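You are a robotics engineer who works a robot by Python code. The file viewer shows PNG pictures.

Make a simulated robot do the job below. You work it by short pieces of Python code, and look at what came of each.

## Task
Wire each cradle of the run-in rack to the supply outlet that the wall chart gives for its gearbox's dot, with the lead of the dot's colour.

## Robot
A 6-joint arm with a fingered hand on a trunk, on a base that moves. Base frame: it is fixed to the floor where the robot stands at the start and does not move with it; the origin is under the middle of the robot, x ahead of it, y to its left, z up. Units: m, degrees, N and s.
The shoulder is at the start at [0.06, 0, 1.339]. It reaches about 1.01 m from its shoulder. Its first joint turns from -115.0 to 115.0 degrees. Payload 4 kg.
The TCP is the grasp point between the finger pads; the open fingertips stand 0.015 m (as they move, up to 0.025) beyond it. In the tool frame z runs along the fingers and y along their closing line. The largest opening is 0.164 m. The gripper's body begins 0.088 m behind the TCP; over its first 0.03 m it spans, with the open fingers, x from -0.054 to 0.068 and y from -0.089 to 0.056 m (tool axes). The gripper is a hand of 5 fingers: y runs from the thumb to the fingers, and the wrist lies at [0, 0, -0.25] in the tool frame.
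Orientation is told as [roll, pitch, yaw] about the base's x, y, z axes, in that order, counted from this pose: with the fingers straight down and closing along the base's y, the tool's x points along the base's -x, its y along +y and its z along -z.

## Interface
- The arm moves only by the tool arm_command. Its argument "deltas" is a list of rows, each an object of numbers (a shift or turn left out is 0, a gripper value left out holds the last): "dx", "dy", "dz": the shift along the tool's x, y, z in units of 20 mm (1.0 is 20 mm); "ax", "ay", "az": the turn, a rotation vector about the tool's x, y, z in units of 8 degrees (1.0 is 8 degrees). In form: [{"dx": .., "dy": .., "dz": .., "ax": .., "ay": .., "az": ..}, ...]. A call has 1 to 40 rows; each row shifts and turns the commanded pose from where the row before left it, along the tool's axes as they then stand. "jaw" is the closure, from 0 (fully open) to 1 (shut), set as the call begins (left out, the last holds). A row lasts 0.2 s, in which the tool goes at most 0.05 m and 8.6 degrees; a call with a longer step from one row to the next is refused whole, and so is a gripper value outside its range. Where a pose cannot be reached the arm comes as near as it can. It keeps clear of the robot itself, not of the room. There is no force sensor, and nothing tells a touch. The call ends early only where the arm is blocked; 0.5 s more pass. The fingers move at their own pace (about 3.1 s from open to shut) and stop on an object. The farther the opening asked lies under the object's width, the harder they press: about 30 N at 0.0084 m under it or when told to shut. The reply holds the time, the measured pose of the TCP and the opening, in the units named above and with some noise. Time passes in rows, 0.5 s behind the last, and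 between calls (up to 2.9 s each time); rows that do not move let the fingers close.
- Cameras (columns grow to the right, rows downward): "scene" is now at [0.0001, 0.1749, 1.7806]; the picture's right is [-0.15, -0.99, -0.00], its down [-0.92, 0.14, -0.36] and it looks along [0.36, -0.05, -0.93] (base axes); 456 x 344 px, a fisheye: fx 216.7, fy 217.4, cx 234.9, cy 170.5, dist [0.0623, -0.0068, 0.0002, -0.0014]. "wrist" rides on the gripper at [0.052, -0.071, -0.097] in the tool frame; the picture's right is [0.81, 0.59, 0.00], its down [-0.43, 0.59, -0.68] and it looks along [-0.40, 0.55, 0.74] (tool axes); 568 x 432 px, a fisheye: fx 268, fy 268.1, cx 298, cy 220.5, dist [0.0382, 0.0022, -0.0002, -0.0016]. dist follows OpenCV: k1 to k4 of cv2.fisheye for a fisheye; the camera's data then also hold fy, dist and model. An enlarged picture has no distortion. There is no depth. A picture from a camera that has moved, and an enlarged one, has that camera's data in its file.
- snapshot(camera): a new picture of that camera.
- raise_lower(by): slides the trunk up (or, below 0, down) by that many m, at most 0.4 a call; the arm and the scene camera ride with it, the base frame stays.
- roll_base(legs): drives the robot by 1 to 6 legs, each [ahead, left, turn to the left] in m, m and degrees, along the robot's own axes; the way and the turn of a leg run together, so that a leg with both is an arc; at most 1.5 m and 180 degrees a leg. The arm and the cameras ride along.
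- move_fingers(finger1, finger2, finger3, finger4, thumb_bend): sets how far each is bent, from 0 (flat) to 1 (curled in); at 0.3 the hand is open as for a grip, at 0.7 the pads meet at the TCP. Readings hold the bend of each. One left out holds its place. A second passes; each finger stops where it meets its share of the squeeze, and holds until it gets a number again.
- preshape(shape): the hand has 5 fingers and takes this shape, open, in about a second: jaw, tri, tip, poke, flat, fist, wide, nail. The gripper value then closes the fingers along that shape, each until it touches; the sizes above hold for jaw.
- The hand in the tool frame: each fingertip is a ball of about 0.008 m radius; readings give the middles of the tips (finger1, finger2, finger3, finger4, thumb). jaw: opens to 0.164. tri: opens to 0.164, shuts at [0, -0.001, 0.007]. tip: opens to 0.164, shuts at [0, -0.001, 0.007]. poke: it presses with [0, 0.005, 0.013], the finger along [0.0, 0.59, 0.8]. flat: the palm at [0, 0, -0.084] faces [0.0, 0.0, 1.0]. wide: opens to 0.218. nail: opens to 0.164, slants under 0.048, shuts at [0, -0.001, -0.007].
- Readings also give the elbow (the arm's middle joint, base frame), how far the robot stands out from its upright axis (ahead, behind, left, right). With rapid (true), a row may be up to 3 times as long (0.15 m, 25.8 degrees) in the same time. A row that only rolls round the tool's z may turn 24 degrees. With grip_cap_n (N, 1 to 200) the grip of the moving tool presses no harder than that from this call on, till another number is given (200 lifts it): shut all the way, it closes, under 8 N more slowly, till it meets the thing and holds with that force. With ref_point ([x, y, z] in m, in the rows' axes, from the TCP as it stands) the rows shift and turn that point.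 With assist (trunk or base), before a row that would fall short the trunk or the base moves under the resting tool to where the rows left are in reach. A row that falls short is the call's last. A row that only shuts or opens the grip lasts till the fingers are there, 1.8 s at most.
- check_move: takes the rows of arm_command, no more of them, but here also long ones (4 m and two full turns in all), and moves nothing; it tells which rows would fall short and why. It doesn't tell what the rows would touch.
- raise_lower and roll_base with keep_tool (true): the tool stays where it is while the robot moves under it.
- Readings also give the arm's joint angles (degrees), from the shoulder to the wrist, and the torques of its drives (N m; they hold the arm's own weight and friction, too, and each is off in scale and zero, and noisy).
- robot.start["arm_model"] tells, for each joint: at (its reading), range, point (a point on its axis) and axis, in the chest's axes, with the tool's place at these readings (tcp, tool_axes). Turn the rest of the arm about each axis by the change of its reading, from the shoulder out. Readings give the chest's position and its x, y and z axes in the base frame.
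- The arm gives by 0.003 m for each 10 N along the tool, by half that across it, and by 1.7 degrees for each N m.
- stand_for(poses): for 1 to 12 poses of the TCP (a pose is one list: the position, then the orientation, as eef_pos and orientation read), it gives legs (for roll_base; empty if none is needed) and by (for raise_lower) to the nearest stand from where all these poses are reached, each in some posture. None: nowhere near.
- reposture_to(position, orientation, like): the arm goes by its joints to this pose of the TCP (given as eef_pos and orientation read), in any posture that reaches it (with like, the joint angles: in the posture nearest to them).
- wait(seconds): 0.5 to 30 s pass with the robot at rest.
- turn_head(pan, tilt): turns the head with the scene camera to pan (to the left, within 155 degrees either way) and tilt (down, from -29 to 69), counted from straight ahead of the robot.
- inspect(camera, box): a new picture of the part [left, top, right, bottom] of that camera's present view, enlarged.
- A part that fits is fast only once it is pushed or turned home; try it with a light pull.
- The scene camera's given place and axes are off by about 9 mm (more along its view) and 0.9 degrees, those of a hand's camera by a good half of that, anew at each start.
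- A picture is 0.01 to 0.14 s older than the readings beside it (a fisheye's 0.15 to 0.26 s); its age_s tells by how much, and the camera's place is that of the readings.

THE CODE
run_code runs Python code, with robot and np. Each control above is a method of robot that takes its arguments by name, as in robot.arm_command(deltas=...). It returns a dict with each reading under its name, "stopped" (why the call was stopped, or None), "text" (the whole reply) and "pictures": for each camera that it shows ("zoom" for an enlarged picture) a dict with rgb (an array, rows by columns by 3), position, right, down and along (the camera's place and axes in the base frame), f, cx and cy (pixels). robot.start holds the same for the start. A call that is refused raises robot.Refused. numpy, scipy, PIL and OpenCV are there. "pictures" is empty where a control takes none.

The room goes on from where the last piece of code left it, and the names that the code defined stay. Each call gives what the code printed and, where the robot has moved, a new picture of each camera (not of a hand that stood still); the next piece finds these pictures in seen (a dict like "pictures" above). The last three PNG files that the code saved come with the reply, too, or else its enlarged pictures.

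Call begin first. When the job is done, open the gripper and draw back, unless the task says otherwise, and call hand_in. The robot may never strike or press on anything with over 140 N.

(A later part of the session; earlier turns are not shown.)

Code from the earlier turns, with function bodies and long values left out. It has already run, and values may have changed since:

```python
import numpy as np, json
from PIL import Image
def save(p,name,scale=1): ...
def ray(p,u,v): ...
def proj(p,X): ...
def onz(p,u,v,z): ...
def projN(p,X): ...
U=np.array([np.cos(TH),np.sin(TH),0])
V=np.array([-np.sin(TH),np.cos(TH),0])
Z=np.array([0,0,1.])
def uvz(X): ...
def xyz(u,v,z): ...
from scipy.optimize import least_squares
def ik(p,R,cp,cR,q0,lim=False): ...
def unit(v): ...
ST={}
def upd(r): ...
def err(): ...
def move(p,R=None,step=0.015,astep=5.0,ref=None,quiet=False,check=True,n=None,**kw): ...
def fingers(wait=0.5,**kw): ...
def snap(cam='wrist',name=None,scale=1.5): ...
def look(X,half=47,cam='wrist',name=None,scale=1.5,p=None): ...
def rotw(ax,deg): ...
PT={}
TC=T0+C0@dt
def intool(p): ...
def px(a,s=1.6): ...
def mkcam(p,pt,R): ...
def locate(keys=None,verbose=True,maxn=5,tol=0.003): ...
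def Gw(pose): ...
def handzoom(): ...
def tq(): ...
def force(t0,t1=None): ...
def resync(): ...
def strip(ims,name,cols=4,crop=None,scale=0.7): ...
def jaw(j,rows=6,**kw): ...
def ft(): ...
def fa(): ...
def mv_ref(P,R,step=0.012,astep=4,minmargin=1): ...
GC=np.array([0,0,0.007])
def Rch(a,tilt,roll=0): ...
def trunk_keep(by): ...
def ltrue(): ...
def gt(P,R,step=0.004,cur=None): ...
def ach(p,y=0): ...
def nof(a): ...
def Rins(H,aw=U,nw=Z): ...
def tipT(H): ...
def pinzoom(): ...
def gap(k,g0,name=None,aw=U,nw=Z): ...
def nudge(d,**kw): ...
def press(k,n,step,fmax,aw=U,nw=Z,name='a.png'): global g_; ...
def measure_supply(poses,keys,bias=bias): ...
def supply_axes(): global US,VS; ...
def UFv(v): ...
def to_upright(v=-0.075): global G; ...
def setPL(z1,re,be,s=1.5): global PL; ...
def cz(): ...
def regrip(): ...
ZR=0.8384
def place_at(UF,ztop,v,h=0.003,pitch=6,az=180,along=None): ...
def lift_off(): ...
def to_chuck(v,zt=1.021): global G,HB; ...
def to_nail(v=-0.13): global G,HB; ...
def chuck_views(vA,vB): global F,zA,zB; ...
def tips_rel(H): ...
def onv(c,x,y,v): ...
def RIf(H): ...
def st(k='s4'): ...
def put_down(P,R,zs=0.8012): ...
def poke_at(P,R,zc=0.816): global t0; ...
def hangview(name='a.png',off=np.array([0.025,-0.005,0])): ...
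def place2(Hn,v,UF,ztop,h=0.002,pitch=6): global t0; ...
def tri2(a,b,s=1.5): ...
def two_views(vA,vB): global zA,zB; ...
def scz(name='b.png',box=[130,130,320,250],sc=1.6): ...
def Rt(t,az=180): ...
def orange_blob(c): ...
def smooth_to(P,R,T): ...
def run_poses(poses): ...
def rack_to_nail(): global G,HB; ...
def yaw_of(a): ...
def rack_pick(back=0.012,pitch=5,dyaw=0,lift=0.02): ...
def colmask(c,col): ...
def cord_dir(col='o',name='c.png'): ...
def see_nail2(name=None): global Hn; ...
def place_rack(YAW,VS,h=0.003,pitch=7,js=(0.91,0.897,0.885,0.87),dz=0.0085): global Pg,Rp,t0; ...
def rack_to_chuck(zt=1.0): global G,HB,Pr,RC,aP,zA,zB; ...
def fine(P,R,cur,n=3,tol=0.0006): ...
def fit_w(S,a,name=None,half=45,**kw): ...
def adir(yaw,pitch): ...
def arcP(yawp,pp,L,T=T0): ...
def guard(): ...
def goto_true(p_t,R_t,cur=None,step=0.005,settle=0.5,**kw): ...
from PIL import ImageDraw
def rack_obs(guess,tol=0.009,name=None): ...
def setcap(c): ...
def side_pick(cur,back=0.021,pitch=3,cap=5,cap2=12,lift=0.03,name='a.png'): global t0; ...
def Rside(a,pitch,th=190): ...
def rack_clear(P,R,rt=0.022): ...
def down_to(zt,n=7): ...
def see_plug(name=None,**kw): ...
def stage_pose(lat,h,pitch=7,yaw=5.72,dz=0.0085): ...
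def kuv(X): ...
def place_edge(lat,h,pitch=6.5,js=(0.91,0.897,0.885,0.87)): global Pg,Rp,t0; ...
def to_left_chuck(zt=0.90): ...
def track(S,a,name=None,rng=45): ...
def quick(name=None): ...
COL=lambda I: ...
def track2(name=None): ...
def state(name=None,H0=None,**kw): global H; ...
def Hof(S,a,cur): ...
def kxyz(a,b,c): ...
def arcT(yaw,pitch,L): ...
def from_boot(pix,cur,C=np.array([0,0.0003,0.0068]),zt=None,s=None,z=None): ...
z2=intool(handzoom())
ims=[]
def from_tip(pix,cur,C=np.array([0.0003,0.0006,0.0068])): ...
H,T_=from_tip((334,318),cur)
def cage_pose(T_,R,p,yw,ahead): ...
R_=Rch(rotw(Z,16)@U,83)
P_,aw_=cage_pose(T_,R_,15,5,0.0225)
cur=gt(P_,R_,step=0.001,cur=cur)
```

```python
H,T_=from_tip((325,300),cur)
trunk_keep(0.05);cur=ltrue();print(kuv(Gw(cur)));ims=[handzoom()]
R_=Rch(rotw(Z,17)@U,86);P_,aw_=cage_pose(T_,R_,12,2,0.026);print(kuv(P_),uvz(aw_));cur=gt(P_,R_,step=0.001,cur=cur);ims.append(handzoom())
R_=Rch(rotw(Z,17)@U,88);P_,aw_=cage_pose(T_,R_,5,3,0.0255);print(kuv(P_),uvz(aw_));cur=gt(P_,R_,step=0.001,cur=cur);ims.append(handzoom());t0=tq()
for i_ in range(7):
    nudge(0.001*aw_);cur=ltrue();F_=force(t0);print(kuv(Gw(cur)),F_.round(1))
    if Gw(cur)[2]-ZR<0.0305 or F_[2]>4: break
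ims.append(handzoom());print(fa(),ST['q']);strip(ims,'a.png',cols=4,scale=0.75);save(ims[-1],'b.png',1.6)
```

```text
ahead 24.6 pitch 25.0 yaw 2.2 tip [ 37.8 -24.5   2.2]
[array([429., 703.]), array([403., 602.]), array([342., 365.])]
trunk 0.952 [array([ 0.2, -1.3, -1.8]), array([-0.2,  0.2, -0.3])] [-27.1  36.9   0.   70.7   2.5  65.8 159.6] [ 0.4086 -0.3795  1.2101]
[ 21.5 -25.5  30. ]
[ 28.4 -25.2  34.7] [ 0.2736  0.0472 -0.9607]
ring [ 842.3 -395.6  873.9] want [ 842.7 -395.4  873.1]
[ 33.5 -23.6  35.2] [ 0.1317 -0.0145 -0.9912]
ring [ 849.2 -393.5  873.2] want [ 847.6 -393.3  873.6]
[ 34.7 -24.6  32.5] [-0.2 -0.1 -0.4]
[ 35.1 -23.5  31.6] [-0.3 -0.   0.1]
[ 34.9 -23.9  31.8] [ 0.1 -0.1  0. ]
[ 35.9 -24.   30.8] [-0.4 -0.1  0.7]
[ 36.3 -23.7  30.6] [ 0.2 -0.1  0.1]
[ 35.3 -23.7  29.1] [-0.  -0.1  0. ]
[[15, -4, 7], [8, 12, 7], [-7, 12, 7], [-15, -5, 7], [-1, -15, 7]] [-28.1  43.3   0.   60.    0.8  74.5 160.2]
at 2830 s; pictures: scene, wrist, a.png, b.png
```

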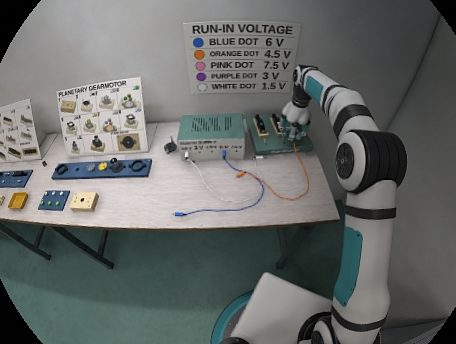

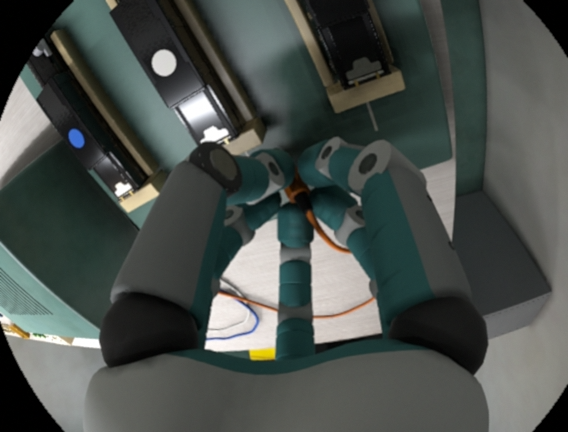

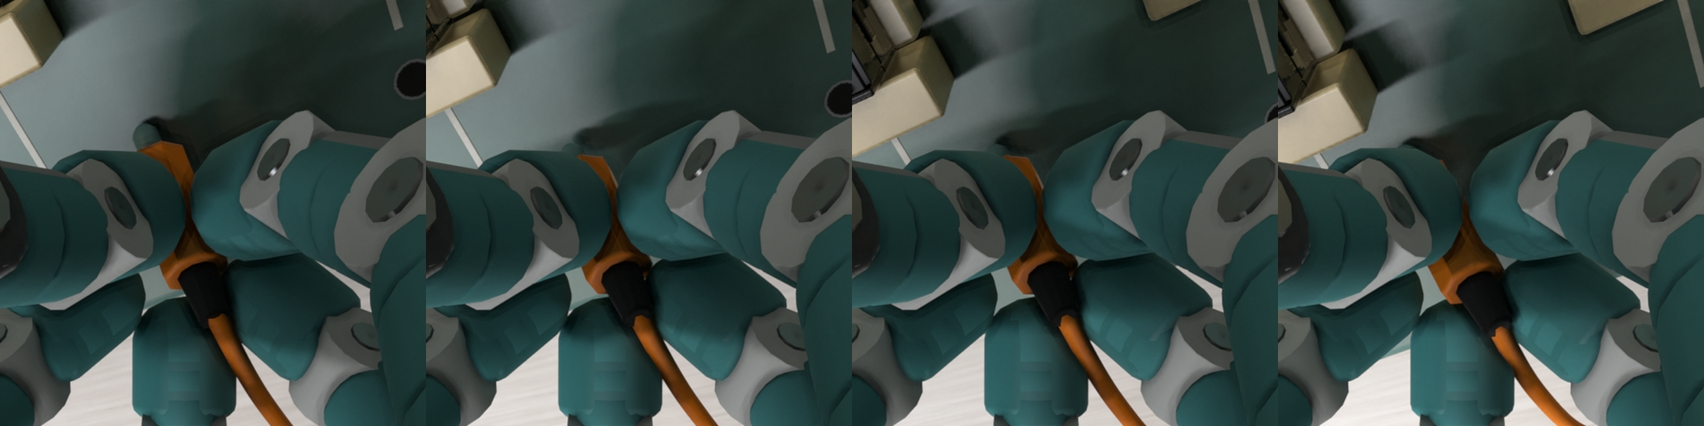

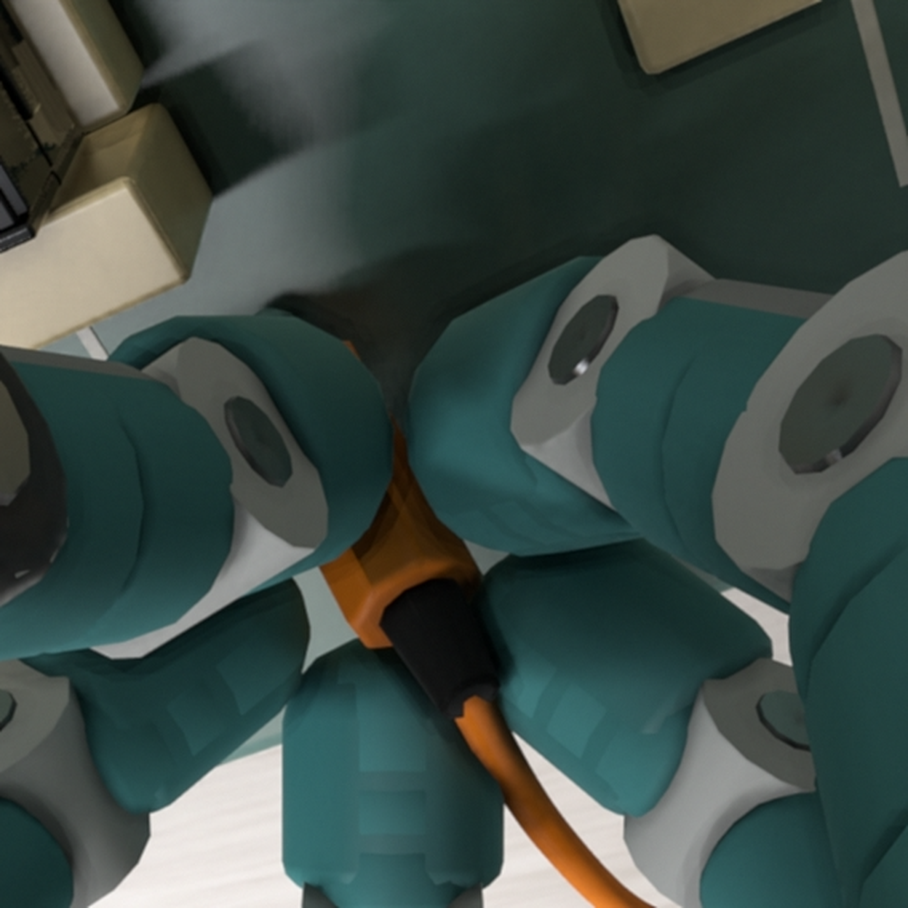

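```python
cur=gt(kxyz(22.5,-22.0,29.0),Rch(rotw(Z,14)@U,87),step=0.0015);ims=[handzoom()];print(ST['q'])
for b_ in (0.62,0.56,0.49,0.41,0.32): fingers(finger1=b_,wait=0)
upd(robot.wait(seconds=0.5));print(fa());ims.append(handzoom());t0=tq()
jaw(1.0,6,grip_cap_n=4);upd(robot.wait(seconds=1.0));print(fa(),ST['r']['opening'],ST['r']['shape'],force(t0).round(1));ims.append(handzoom())
move(ST['cp_']+0.012*Z,step=0.003,quiet=True);upd(robot.wait(seconds=0.5));ims.append(handzoom());print(fa(),ST['r']['opening'])
strip(ims,'a.png',cols=4,scale=0.75);save(ims[-1],'b.png',1.6)
```

```text
ring [ 836.4 -392.7  866.8] want [ 836.5 -392.8  867.4]
[-28.   40.2   0.   65.3   1.1  71.7 162.7]
[[82, -27, 7], [9, 12, 7], [-8, 11, 7], [-15, -5, 7], [0, -14, 6]]
[[97, -32, 0], [7, 10, 8], [-8, 10, 9], [-98, -33, 0], [0, -13, 7]] 0.0049 tri [-0.4 -0.1  2. ]
[[97, -32, 0], [7, 8, 7], [-8, 9, 7], [-98, -31, 0], [1, -9, 6]] 0.0041
at 2843 s; pictures: scene, wrist, a.png, b.png
```

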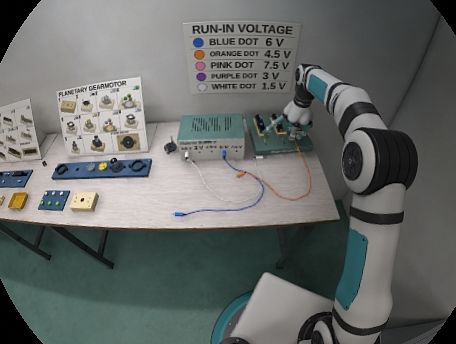

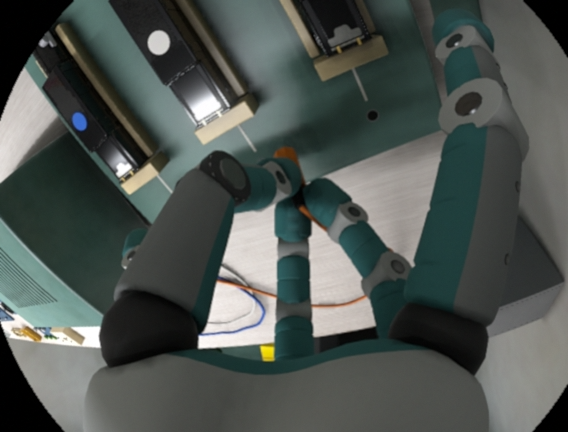

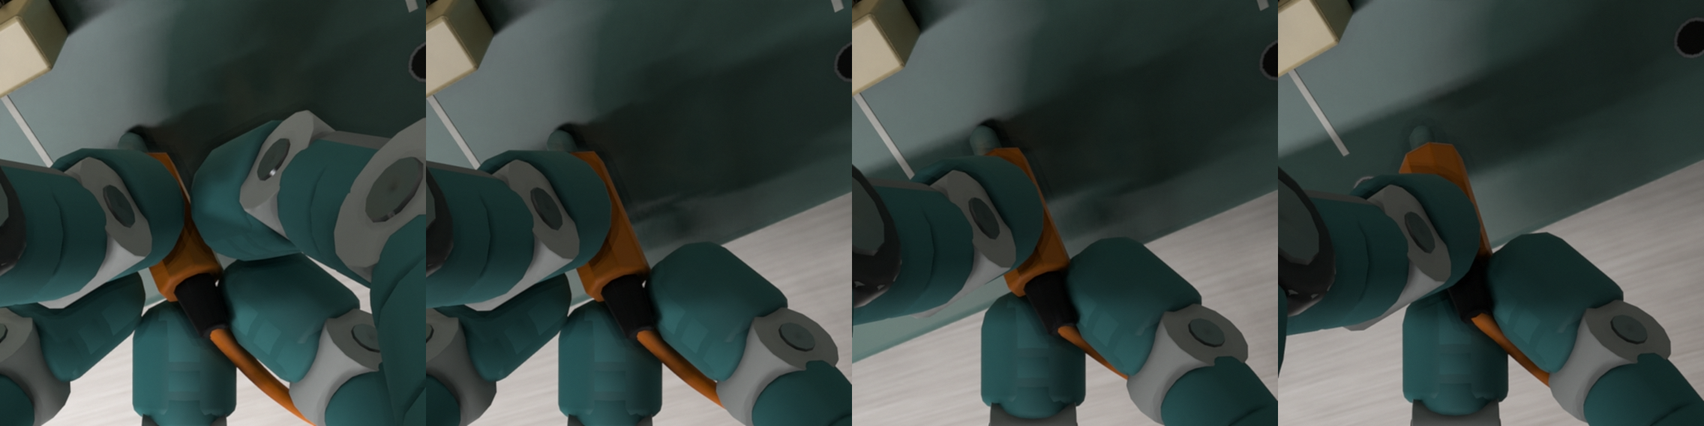

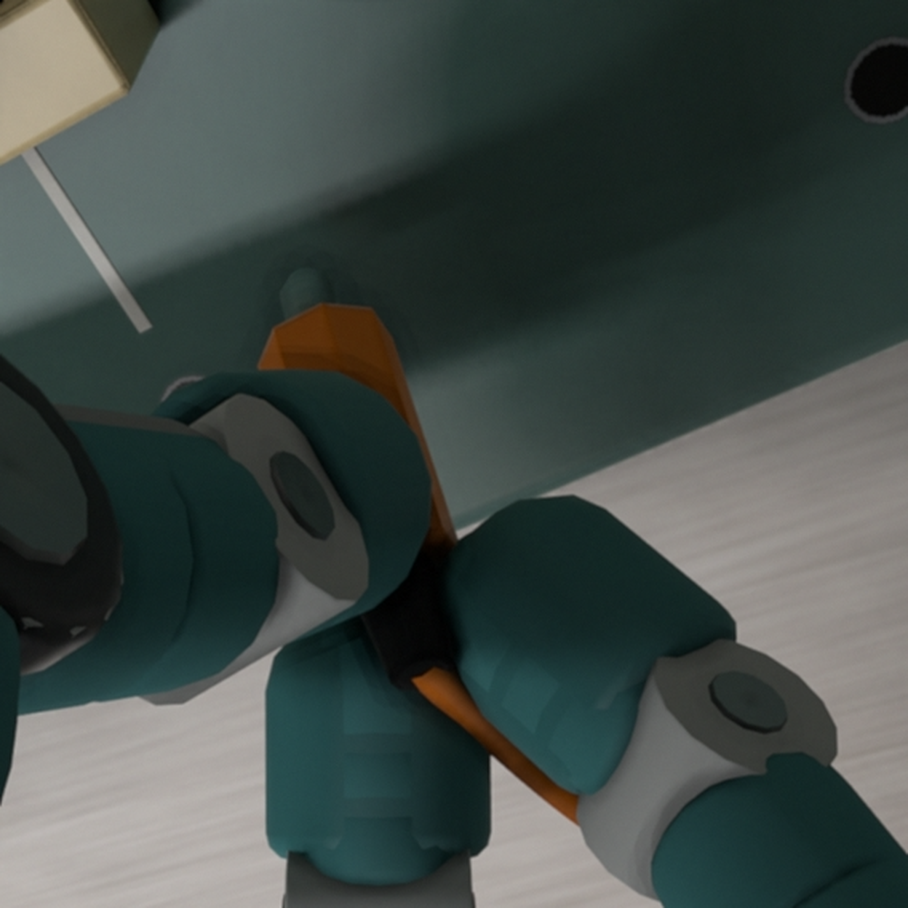

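```python
def afrom(p,yw): return np.array([np.sin(np.radians(yw)),-np.cos(np.radians(yw))*np.sin(np.radians(p)),np.cos(np.radians(yw))*np.cos(np.radians(p))])
a_=afrom(18,-3);cur=state('b.png',dict(S=GC+0.029*a_,a=a_,roll=None),asig=(6,6),rng_px=35)
ims=[handzoom()]
jaw(1.0,4,grip_cap_n=8);upd(robot.wait(seconds=0.5));ims.append(handzoom());print(ft(),ST['r']['opening']);cur=state(asig=(5,5),rng_px=30)
mv_ref(kxyz(0,-22,55),Rch(rotw(Z,18)@U,60),step=0.004,astep=2);ims.append(handzoom());print(ft());cur=state(asig=(5,5),rng_px=30)
mv_ref(kxyz(-15,-22,50),Rch(rotw(Z,18)@U,30),step=0.004,astep=1.5);upd(robot.wait(seconds=1));ims.append(handzoom());print(ft());cur=state('c.png',asig=(5,5),rng_px=30)
strip(ims,'a.png',cols=4,scale=0.75)
```

```text
in chuck: shoulder ahead 29.6 up 1.2 x 0.8 pitch 15.5 yaw -3.9 roll 11 score 14.1 20
1 along -32.4 up -8.6 side 5.8 perp 10.4
2 along -31.3 up -10.0 side -8.9 perp 13.4
4 along -28.1 up 7.3 side -0.2 perp 7.3
   ring [ 21.6 -21.8  39.9] S [ 31.8 -19.   12.2] rear [ 24.  -22.1  36.7] yaw 26.9 pitch -71.2
[[6.9, 7.5, 7.1], [-6.2, 6.8, 7.4], [0.3, -6.8, 4.4]] 0.0034
in chuck: shoulder ahead 27.9 up -1.3 x -0.5 pitch 15.1 yaw 0.6 roll 8 score 15.3 21
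1 along -29.6 up -6.0 side 7.4 perp 9.6
2 along -29.3 up -5.4 side -5.7 perp 7.8
4 along -28.6 up 8.5 side 0.9 perp 8.6
   ring [ 21.6 -21.9  40. ] S [ 28.8 -20.5  13. ] rear [ 20.9 -21.5  37.7] yaw 12.7 pitch -72.1
G [ 0.8134 -0.3942  0.894 ] err mm [-0.8  0.9  0.6] deg [ 0.   0.  -0.1] q [-23.2  19.1   0.   98.7  21.4  36.4 139.9]
[[6.9, 7.5, 7.1], [-7.4, 5.8, 6.3], [0.3, -6.8, 4.4]]
in chuck: shoulder ahead 27.7 up -1.2 x -0.5 pitch 14.5 yaw 0.5 roll 9 score 13.0 21
1 along -29.4 up -6.1 side 7.4 perp 9.6
2 along -29.9 up -4.2 side -6.9 perp 8.1
4 along -28.5 up 8.4 side 0.8 perp 8.5
   ring [ -1.3 -21.5  55.5] S [ 16.8 -17.3  34.9] rear [ -1.  -20.9  53.4] yaw 17.2 pitch -45.5
G [ 0.7986 -0.3934  0.8879] err mm [-0.6  3.2 -0.5] deg [-0.  -0.1  0. ] q [-17.6  14.3   0.  122.3 113.6  29.5  46.5]
[[7.0, 6.2, 7.2], [-7.4, 5.8, 6.3], [0.3, -6.8, 4.4]]
in chuck: shoulder ahead 28.1 up -1.8 x -0.8 pitch 14.6 yaw 0.6 roll 9 score 12.0 21
1 along -29.4 up -4.3 side 7.8 perp 8.9
2 along -30.3 up -3.7 side -6.6 perp 7.6
4 along -28.8 up 9.0 side 1.1 perp 9.1
   ring [-16.2 -19.2  49.5] S [  9.7 -13.1  40.4] rear [-14.8 -18.2  47.2] yaw 17.4 pitch -15.2
at 2853 s; pictures: scene, wrist, b.png, c.png, a.png
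```

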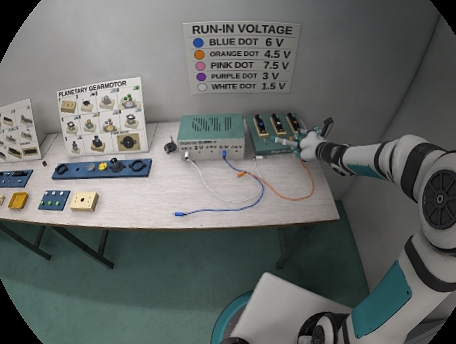

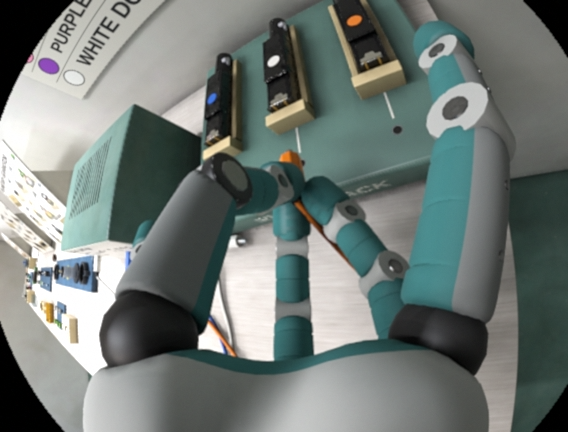

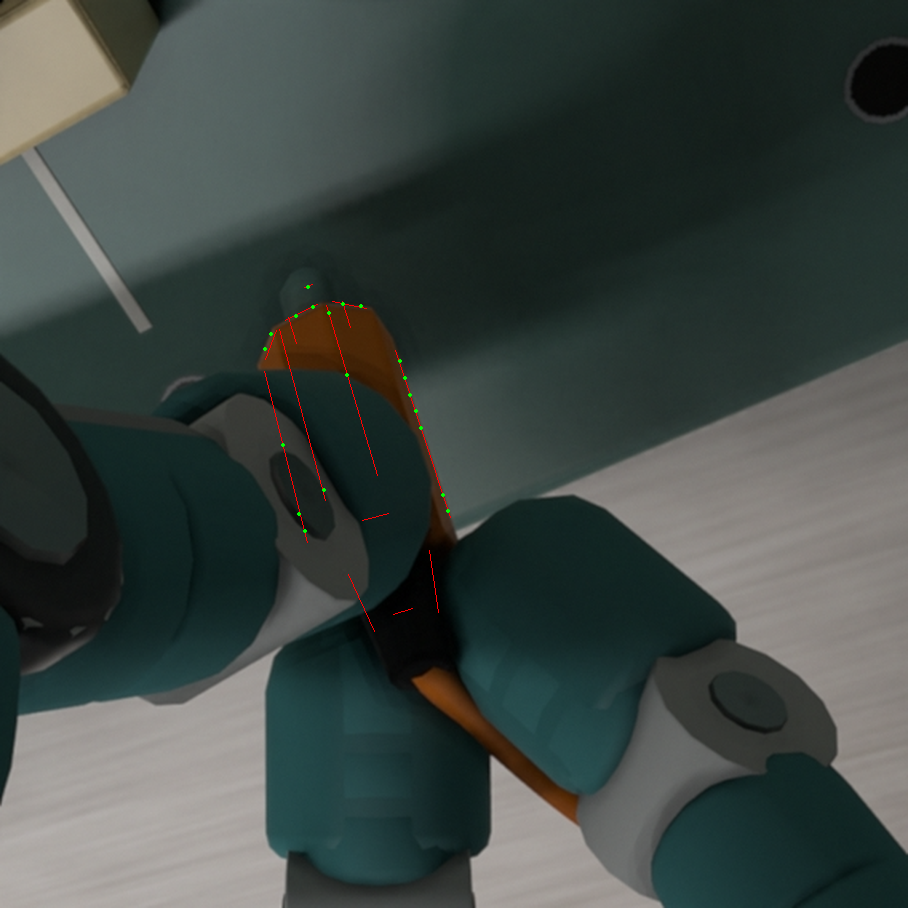

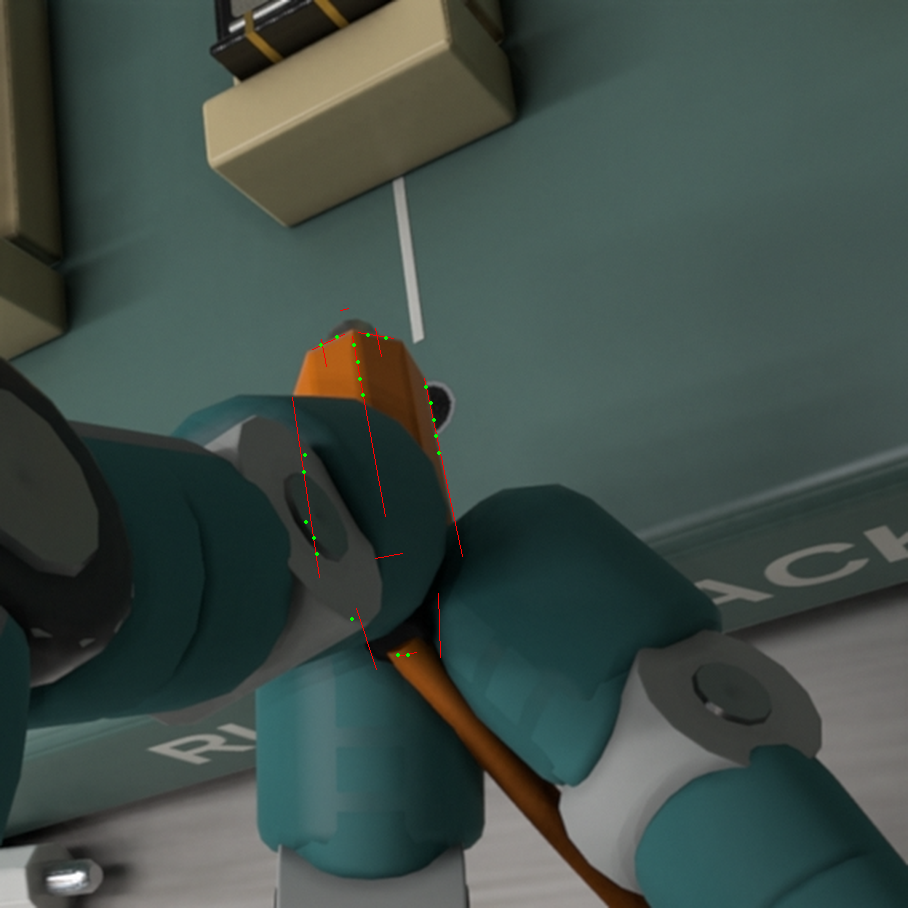

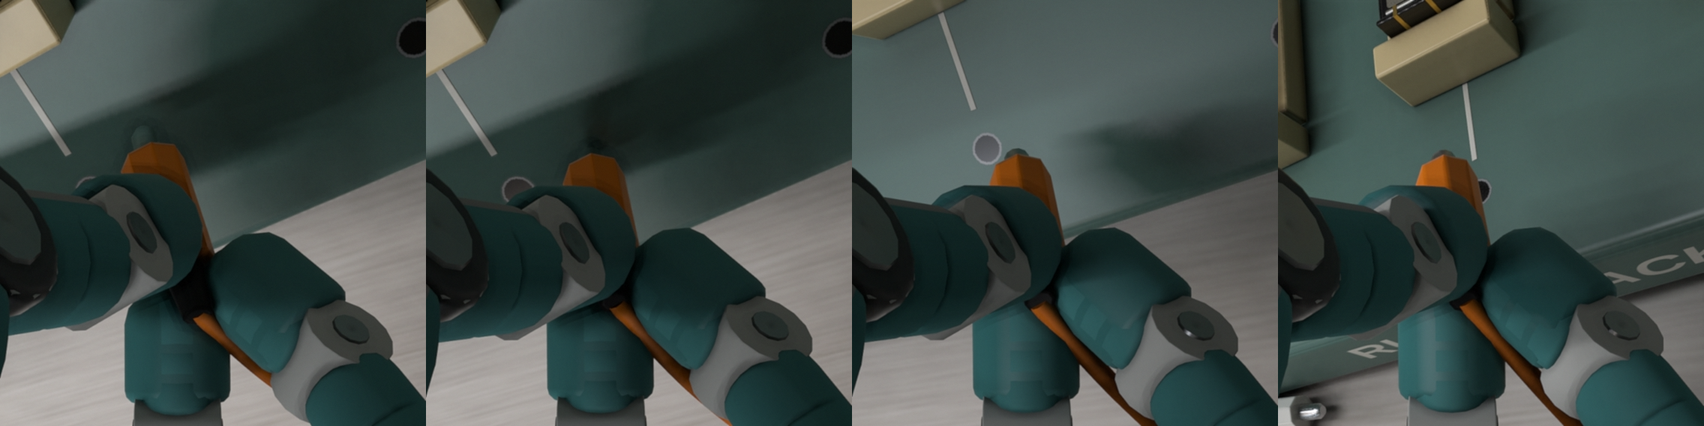

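```python
mv_ref(xyz(0.76,-0.37,0.95),Rch(rotw(Z,18)@U,32),step=0.005,astep=1.5)
def base_to(du,dv,turn=0,keep=True):
    d_=du*U+dv*V;ax=unit([ST['cR'][0,0],ST['cR'][1,0],0]);lf=np.cross(Z,ax)
    r=upd(robot.roll_base(legs=[[float(d_@ax),float(d_@lf),float(turn)]],keep_tool=keep));print('base',uvz(ST['cp']),[e.round(1) for e in err()],ST['q']);upd(robot.wait(seconds=0.5));resync()
cp_=ST['cp']+(-0.04*U+0.36*V);q_=ST['q'].copy()
for s_ in (0.33,0.66,1): q_=ik(ST['cp_'],ST['cR_'],ST['cp']+s_*(cp_-ST['cp']),ST['cR'],q_)[0];print(q_.round(0))
base_to(-0.04,0.36)
pc=locate();cur=state(asig=(5,5),rng_px=30)
save(robot.inspect(camera='scene',box=[200,80,400,260])['pictures']['zoom'],'a.png',1.5)
```

```text
G [ 0.7592 -0.3679  0.9501] err mm [-0.9  2.1  0.1] deg [ 0.09 -0.4  -0.2 ] q [-20.2   1.5   0.  126.4  96.6  24.3  66.9]
[ -5.   9.   0. 117.  84.  36.  71.]
[  6.  20.   0. 103.  75.  46.  74.]
[15. 34.  0. 82. 68. 55. 79.]
base [0.0802 0.0246 0.9519] [array([ 0.5, -5.8,  0.3]), array([ 0.1, -0.2, -0.5])] [14.7 32.9  0.  82.7 67.9 55.3 79.1]
locate ['r2', 'r3'] corr mm [-0.17 -0.11 -0.09] deg [-0.014  0.007  0.023] res 0.7
in chuck: shoulder ahead 28.7 up -2.2 x -1.1 pitch 14.2 yaw 0.6 roll 9 score 13.5 21
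1 along -29.9 up -3.8 side 8.1 perp 9.0
2 along -30.9 up -3.2 side -6.3 perp 7.0
4 along -29.5 up 9.5 side 1.5 perp 9.6
   ring [-50.6   2.9 111.5] S [-24.6   9.2 100.7] rear [-48.8   4.4 108.5] yaw 16.9 pitch -17.6
at 2865 s; pictures: scene, wrist, a.png
```

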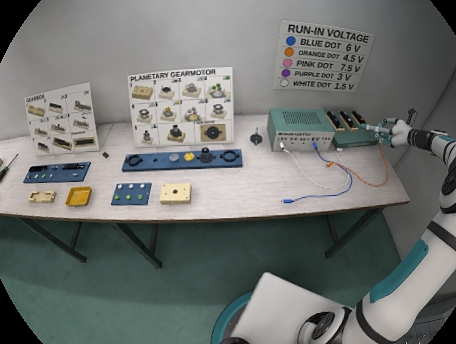

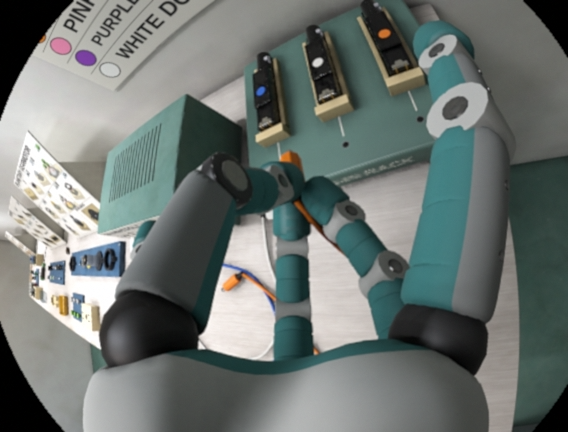

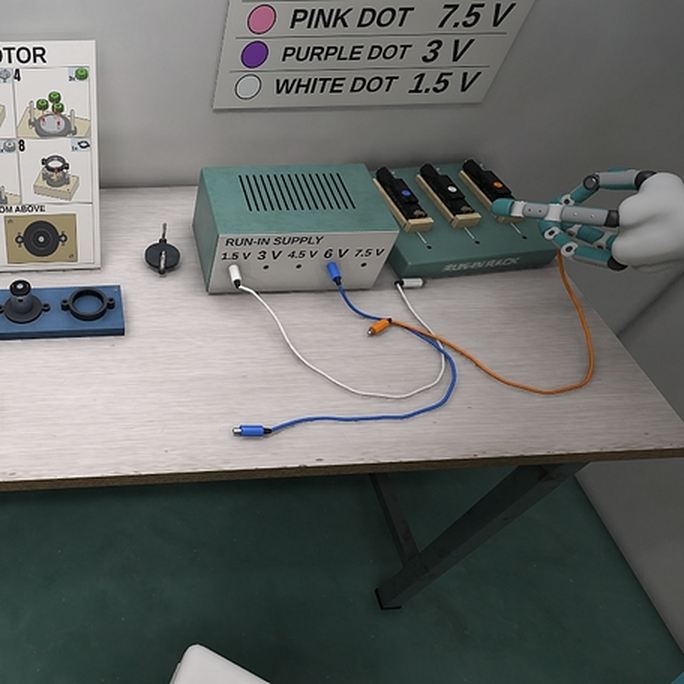

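```python
upd(robot.turn_head(pan=8,tilt=50))
ims=[]
def scv(): return robot.inspect(camera='scene',box=[130,90,330,250])['pictures']['zoom']
for P_,az_,tl_ in ((xyz(0.68,-0.35,1.03),15,30),(xyz(0.64,-0.24,1.04),12,25),(xyz(0.64,-0.13,1.0),8,20),(xyz(0.69,-0.085,0.92),3,16)):
    mv_ref(P_,Rch(rotw(Z,az_)@U,tl_),step=0.008,astep=2);ims.append(scv())
upd(robot.wait(seconds=1));cur=state('b.png',asig=(5,5),rng_px=30);strip(ims,'a.png',cols=2,scale=1.5)
```

```text
G [ 0.6805 -0.3486  1.0289] err mm [ 0.5  1.4 -1.1] deg [-0.2   0.02  0.2 ] q [18.9 16.   0.  96.9 67.9 58.2 80. ]
G [ 0.6404 -0.2388  1.0379] err mm [ 0.4  1.2 -2.1] deg [0.25 0.37 0.2 ] q [ 13.9  -2.3   0.  120.5  79.2  50.9  73.3]
G [ 0.6419 -0.1288  0.9991] err mm [ 1.9  1.3 -0.9] deg [ 0.12  0.08 -0.1 ] q [ -1.1 -11.1   0.  138.8 107.2  37.5  53.6]
G [ 0.6903 -0.0853  0.9181] err mm [ 0.4 -0.3 -1.8] deg [-0.11  0.34 -0.2 ] q [-14.9   3.8   0.  141.3 151.7  41.5  16.2]
in chuck: shoulder ahead 29.0 up -2.9 x -1.8 pitch 14.5 yaw 1.8 roll 13 score 14.6 25
1 along -30.2 up -3.2 side 8.8 perp 9.3
2 along -31.4 up -2.4 side -5.6 perp 6.1
4 along -29.8 up 10.2 side 2.2 perp 10.4
   ring [-92.6 298.1  80.9] S [-63.6 297.4  77. ] rear [-89.4 299.6  77.9] yaw 1.0 pitch -1.8
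at 2881 s; pictures: scene, wrist, b.png, a.png
```

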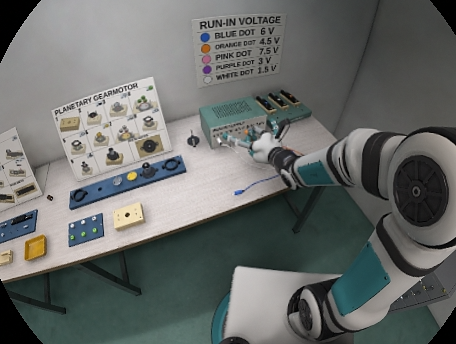

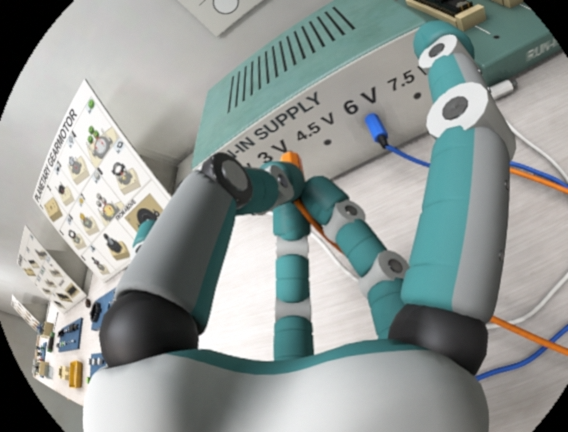

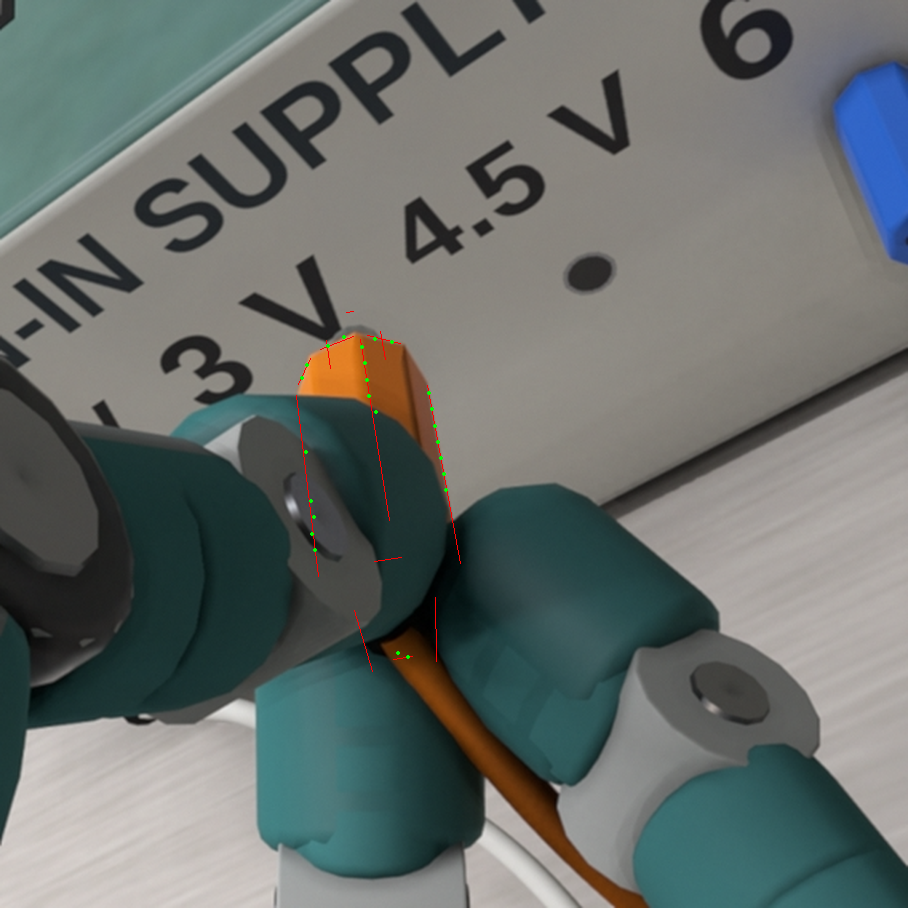

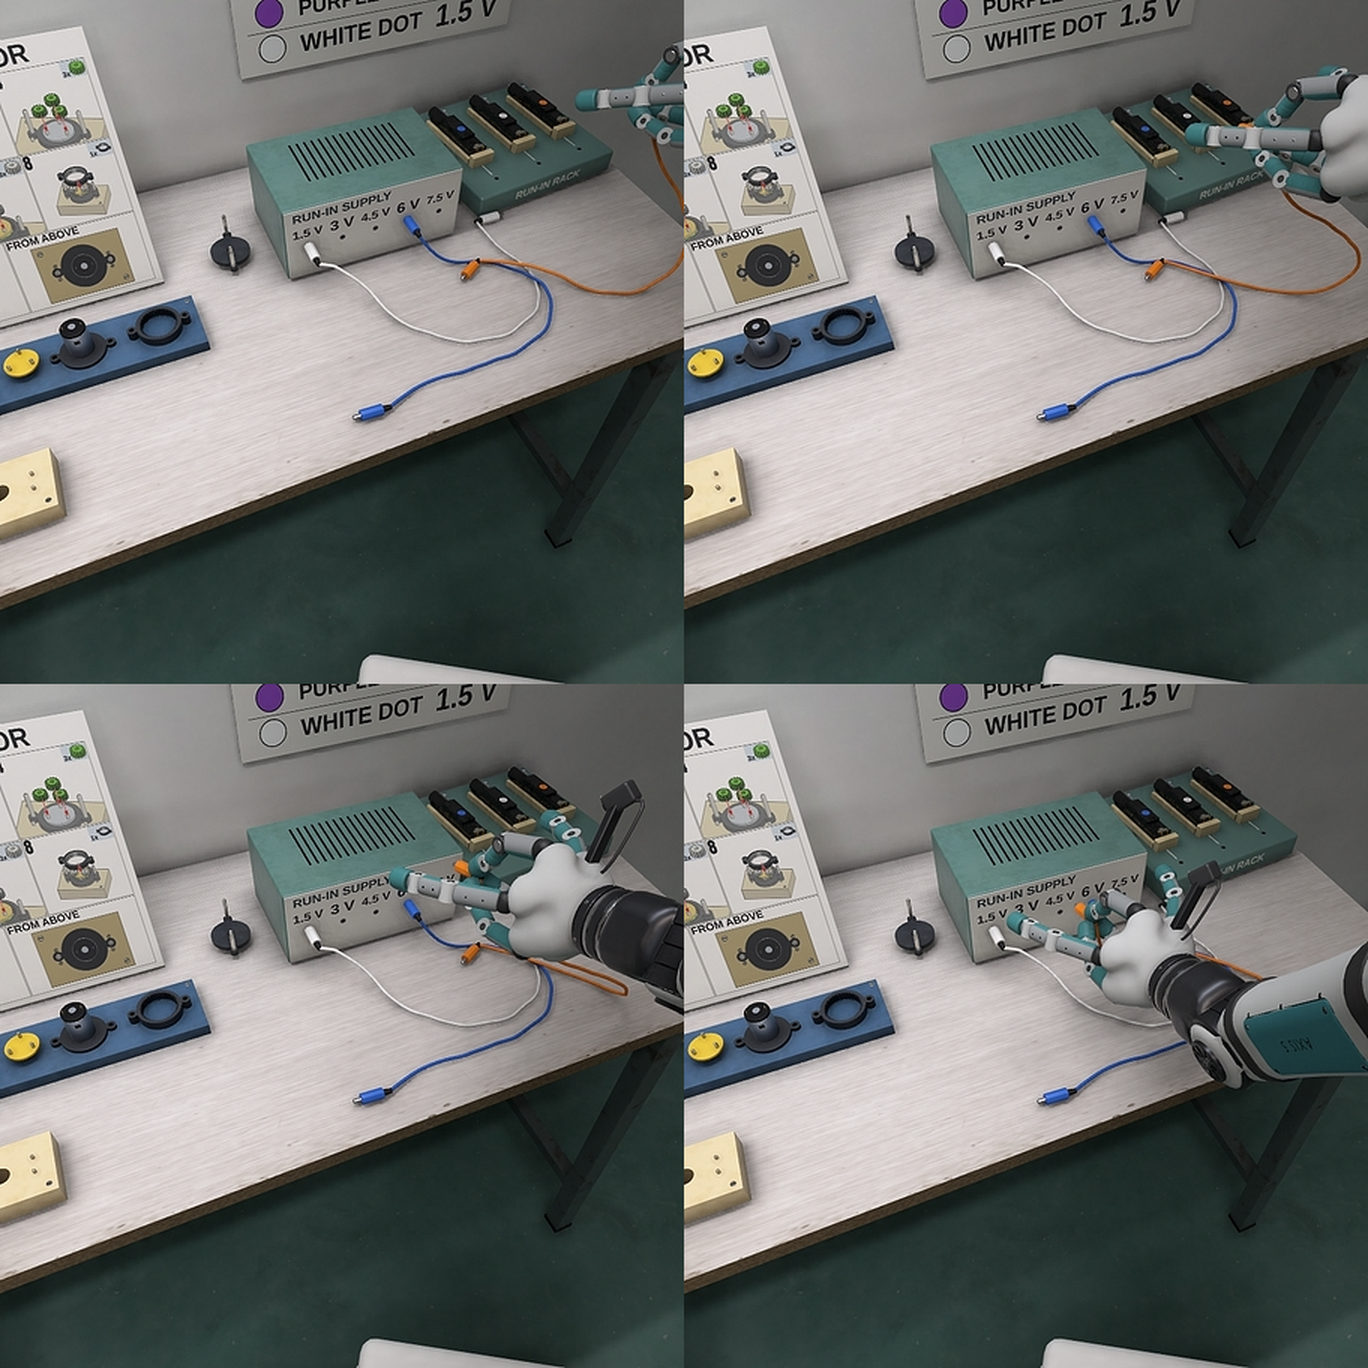

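```python
def model_pts(H):
    a=H['a'];n=nof(a);b=np.cross(a,n);out=[]
    for s_,r_ in ((0,0.0061),(-0.0259,0.0061),(0.0075,0.00272),(0.0093,0.0013),(-0.0358,0.0026)):
        out.append(np.array([H['S']+s_*a+r_*(np.cos(t)*n+np.sin(t)*b) for t in np.linspace(0,2*np.pi,40)]))
    return out
def overlay(z,H,sc=1.6):
    im=Image.fromarray(np.asarray(z['rgb']).astype(np.uint8));im=im.resize((int(im.width*sc),int(im.height*sc)),Image.LANCZOS);d=ImageDraw.Draw(im)
    for P in model_pts(H):
        c=(projN(z,P)+.5)*sc
        for x,y in c: d.ellipse([x-1,y-1,x+1,y+1],fill=(0,255,0))
    return im
def Hray(z,pix,ahead,C,sc=1.6):
    o,d=ray(z,*px(pix,sc));L=ahead+0.0093;b=(C-o)@d;t=b+np.sqrt(L*L-(np.linalg.norm(C-o)**2-b*b));T_=o+t*d;a=unit(T_-C)
    print('pitch %.1f yaw %.1f'%(np.degrees(np.arctan2(-a[1],a[2])),np.degrees(np.arcsin(a[0]))),(T_*1000).round(1));return dict(S=T_-0.0093*a,a=a,roll=None)
zh=intool(handzoom());zp=intool(robot.inspect(camera='wrist',box=[262,140,342,220])['pictures']['zoom'])
Cc=np.array([0.0,0.0012,0.0066]);IM=[]
for ah in (0.029,0.033):
    Hx=Hray(zh,(356,336),ah,Cc);IM.append(np.array(overlay(zp,Hx)))
Image.fromarray(np.hstack(IM)).save('a.png');print(ft())
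```

```text
pitch 10.0 yaw -1.4 [-0.9 -5.4 44.3]
pitch 6.7 yaw -3.2 [-2.3 -3.7 48.5]
[[7.0, 6.2, 7.2], [-7.4, 5.8, 6.3], [0.3, -6.8, 4.4]]
at 2881 s; pictures: a.png
```

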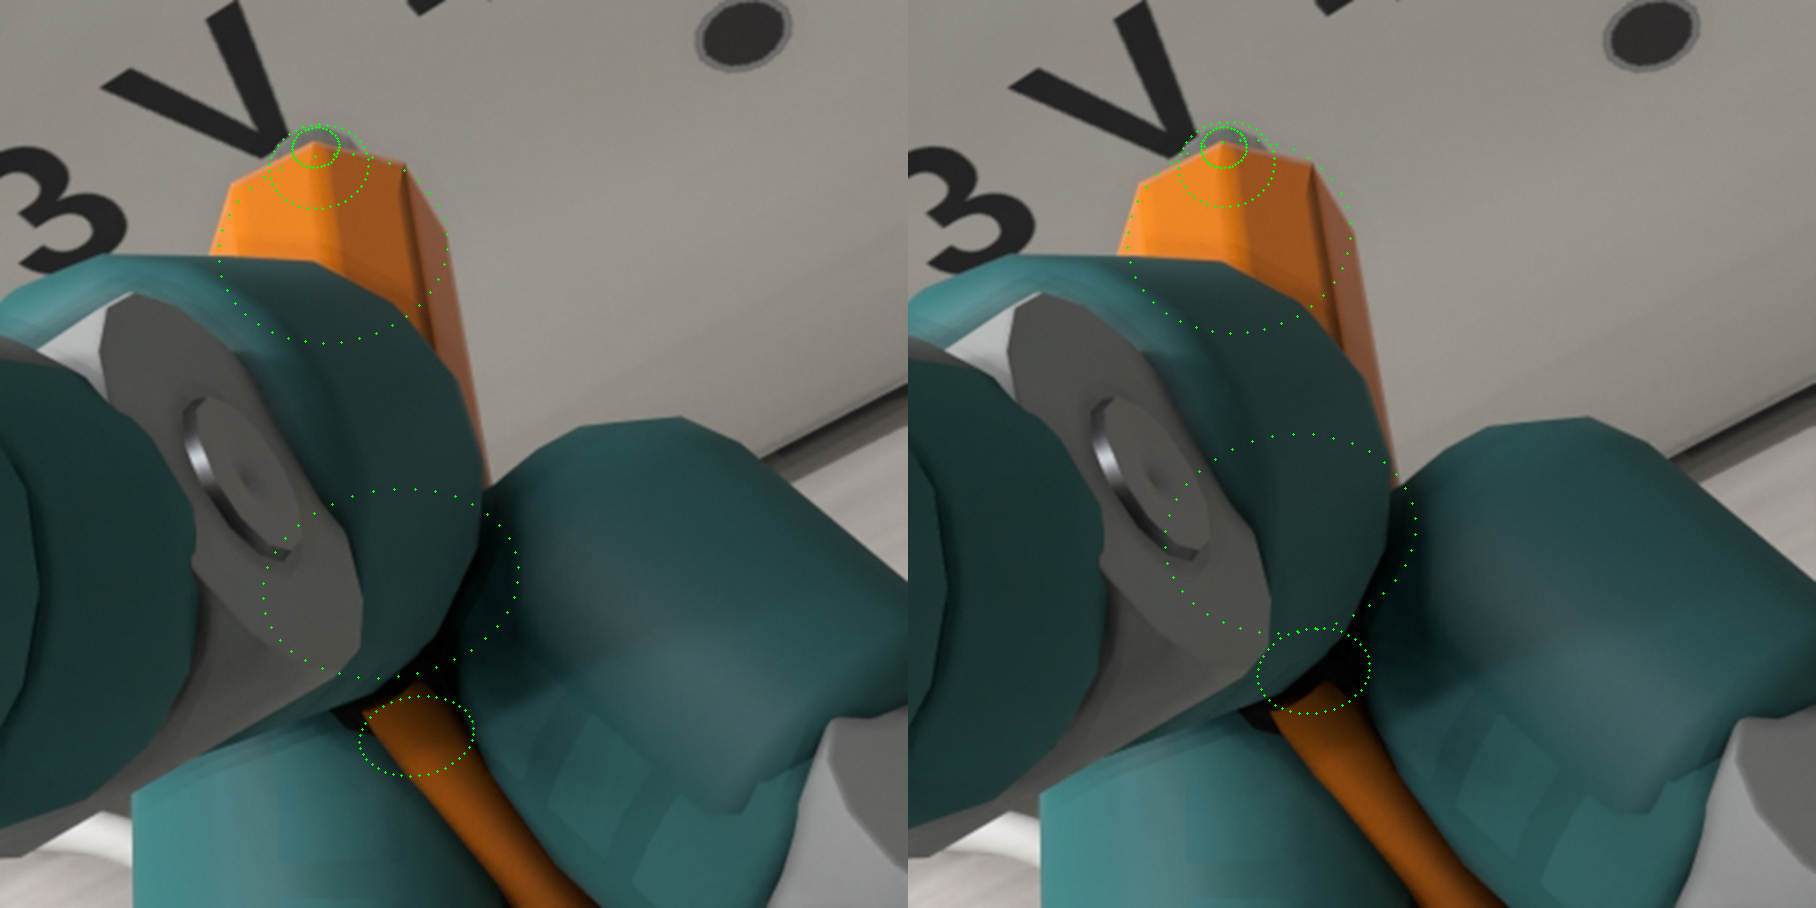

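```python
def H2(z,ptip,pboot,C,sc=1.6):
    o,d1=ray(z,*px(ptip,sc));o,d2=ray(z,*px(pboot,sc))
    def f(x):
        T_=o+x[0]*d1;E=o+x[1]*d2;a=unit(T_-E);w=C-E;return np.r_[(np.linalg.norm(T_-E)-0.0451)*10,w-(w@a)*a]
    x=least_squares(f,[0.168,0.135]).x;T_=o+x[0]*d1;E=o+x[1]*d2;a=unit(T_-E);S=T_-0.0093*a
    print('ahead %.1f pitch %.1f yaw %.1f'%((S-GC)@a*1000,np.degrees(np.arctan2(-a[1],a[2])),np.degrees(np.arcsin(a[0]))),(T_*1000).round(1),'miss',(f(x)[1:]*1000).round(1));return dict(S=S,a=a,roll=None)
H=H2(zp,(314,150),(388,697),Cc);overlay(zp,H).save('a.png');tips_rel(H)
def low_points(p,R):
    pts={'palm':[np.array([0.056*np.cos(t),0.056*np.sin(t),-0.10]) for t in np.linspace(0,6.28,30)],'pip':[np.array([s*0.025,0.0345+0.0095,-0.038]) for s in (1,-1)],'wrist':[np.array([0.06*np.cos(t),0.06*np.sin(t),-0.25]) for t in np.linspace(0,6.28,30)]}
    return {k:round((min((p+R@x)[2] for x in v)-0.8012)*1000,1) for k,v in pts.items()}
G=tipT(H)
for dp_ in (0,3,5):
    RI=rotw(np.cross(Z,US),dp_)@Rins(H,aw=US,nw=Z);p_=PT['s3']+0.009*US-RI@G
    print(dp_,low_points(p_,RI),ik(p_,RI,ST['cp'],ST['cR'],ST['q'])[0].round(0),uvz(RI[:,2]))
```

```text
ahead 30.9 pitch 7.1 yaw -1.7 [-2.  -4.3 47. ] miss [0.8 0.4 0.1]
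1 along -31.7 up -5.5 side 7.8 perp 9.5
2 along -32.1 up -5.0 side -6.6 perp 8.3
4 along -32.7 up 7.8 side 1.0 perp 7.8
0 {'palm': np.float64(10.2), 'pip': np.float64(14.3), 'wrist': np.float64(24.6)} [-19.  27.   0. 132. 169.  62.   4.] [ 0.9917 -0.0373 -0.1228]
3 {'palm': np.float64(18.2), 'pip': np.float64(19.0), 'wrist': np.float64(40.5)} [-20.  24.   0. 132. 169.  57.   4.] [ 0.9839 -0.0372 -0.1745]
5 {'palm': np.float64(23.7), 'pip': np.float64(22.2), 'wrist': np.float64(51.1)} [-20.  23.   0. 132. 168.  53.   5.] [ 0.9773 -0.0372 -0.2088]
at 2881 s; pictures: a.png
```

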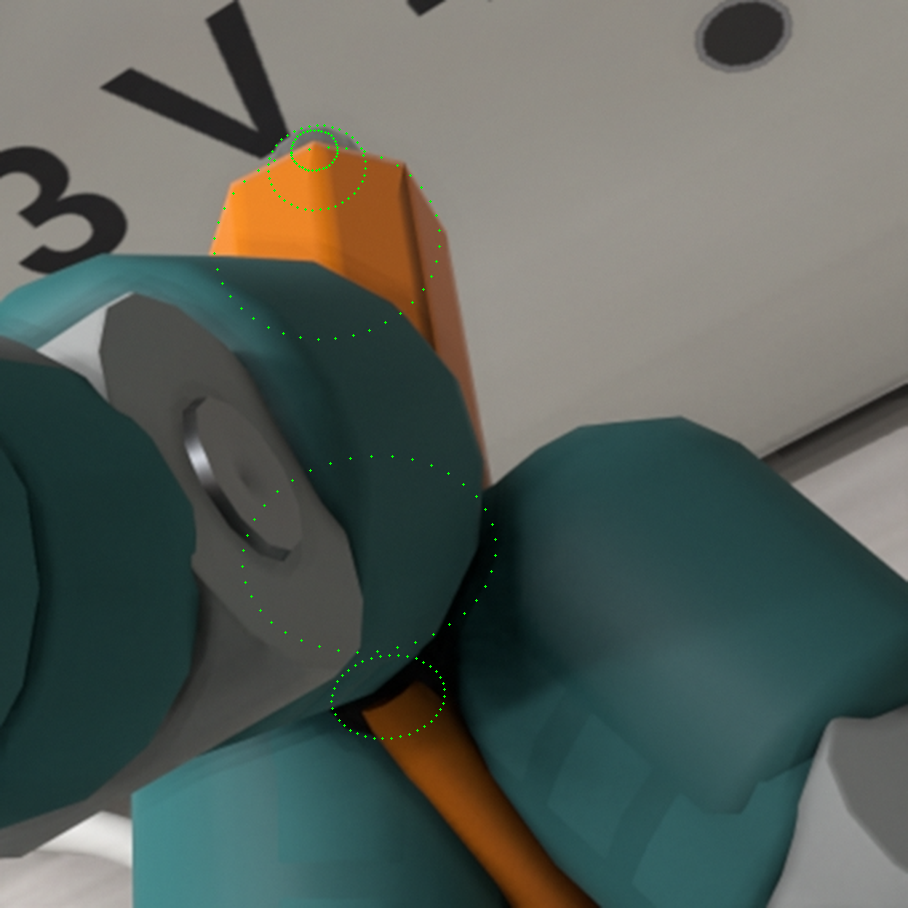

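```python
RI=rotw(np.cross(Z,US),2)@Rins(H,aw=US,nw=Z);p_=PT['s3']+0.009*US-RI@G
cp_=ST['cp']+0.09*V-0.02*U;cp_[2]=0.89;print(ik(p_,RI,cp_,ST['cR'],ST['q'])[0].round(0))
base_to(-0.02,0.09);trunk_keep(0.89-ST['cp'][2])
rayw=RI@unit(G-TC);print(uvz(rayw))
mv_ref(PT['s3']-0.03*rayw,RI,step=0.006,astep=2);upd(robot.wait(seconds=0.8))
pc=locate();cur=ST['true'];print((uvz(Gw(cur)-PT['s3']+0.03*rayw)*1000).round(1))
cur=gt(PT['s3']-0.012*rayw,RI,step=0.003,cur=cur)
def pz(): return intool(robot.inspect(camera='wrist',box=[262,125,342,205])['pictures']['zoom'])
overlay(pz(),H).save('a.png')
ps=snap('scene');save(look(PT['s3']-0.03*US,38,cam='scene',p=ps),'b.png',1.8)
```

```text
[ -8.  21.   0. 125. 152.  49.  15.]
base [0.0645 0.1168 0.9516] [array([ 3.4,  0.1, -0.7]), array([-0.1,  0.3, -0.2])] [ -2.7  10.7   0.  132.2 134.2  44.1  26.6]
trunk 0.893 [array([0.9, 0.2, 0.8]), array([0., 0., 0.])] [ -2.8   3.2   0.  130.4 126.1  38.1  37.4] [0.1633 0.0574 1.2454]
[ 0.8257  0.2656 -0.4977]
G [ 0.7624 -0.0977  0.8671] err mm [ 0.7 -0.  -0.8] deg [ 0.27 -0.06 -0.08] q [ -4.9  15.7   0.  129.6 148.   50.1  17.7]
locate ['s5', 'r1'] corr mm [-0.76 -0.64 -0.22] deg [-0.035  0.001 -0.008] res 0.6
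[-0.1 -2.2 -1.1]
ring [777.3 -92.7 859.2] want [776.5 -92.8 859. ]
at 2892 s; pictures: scene, wrist, a.png, b.png
```

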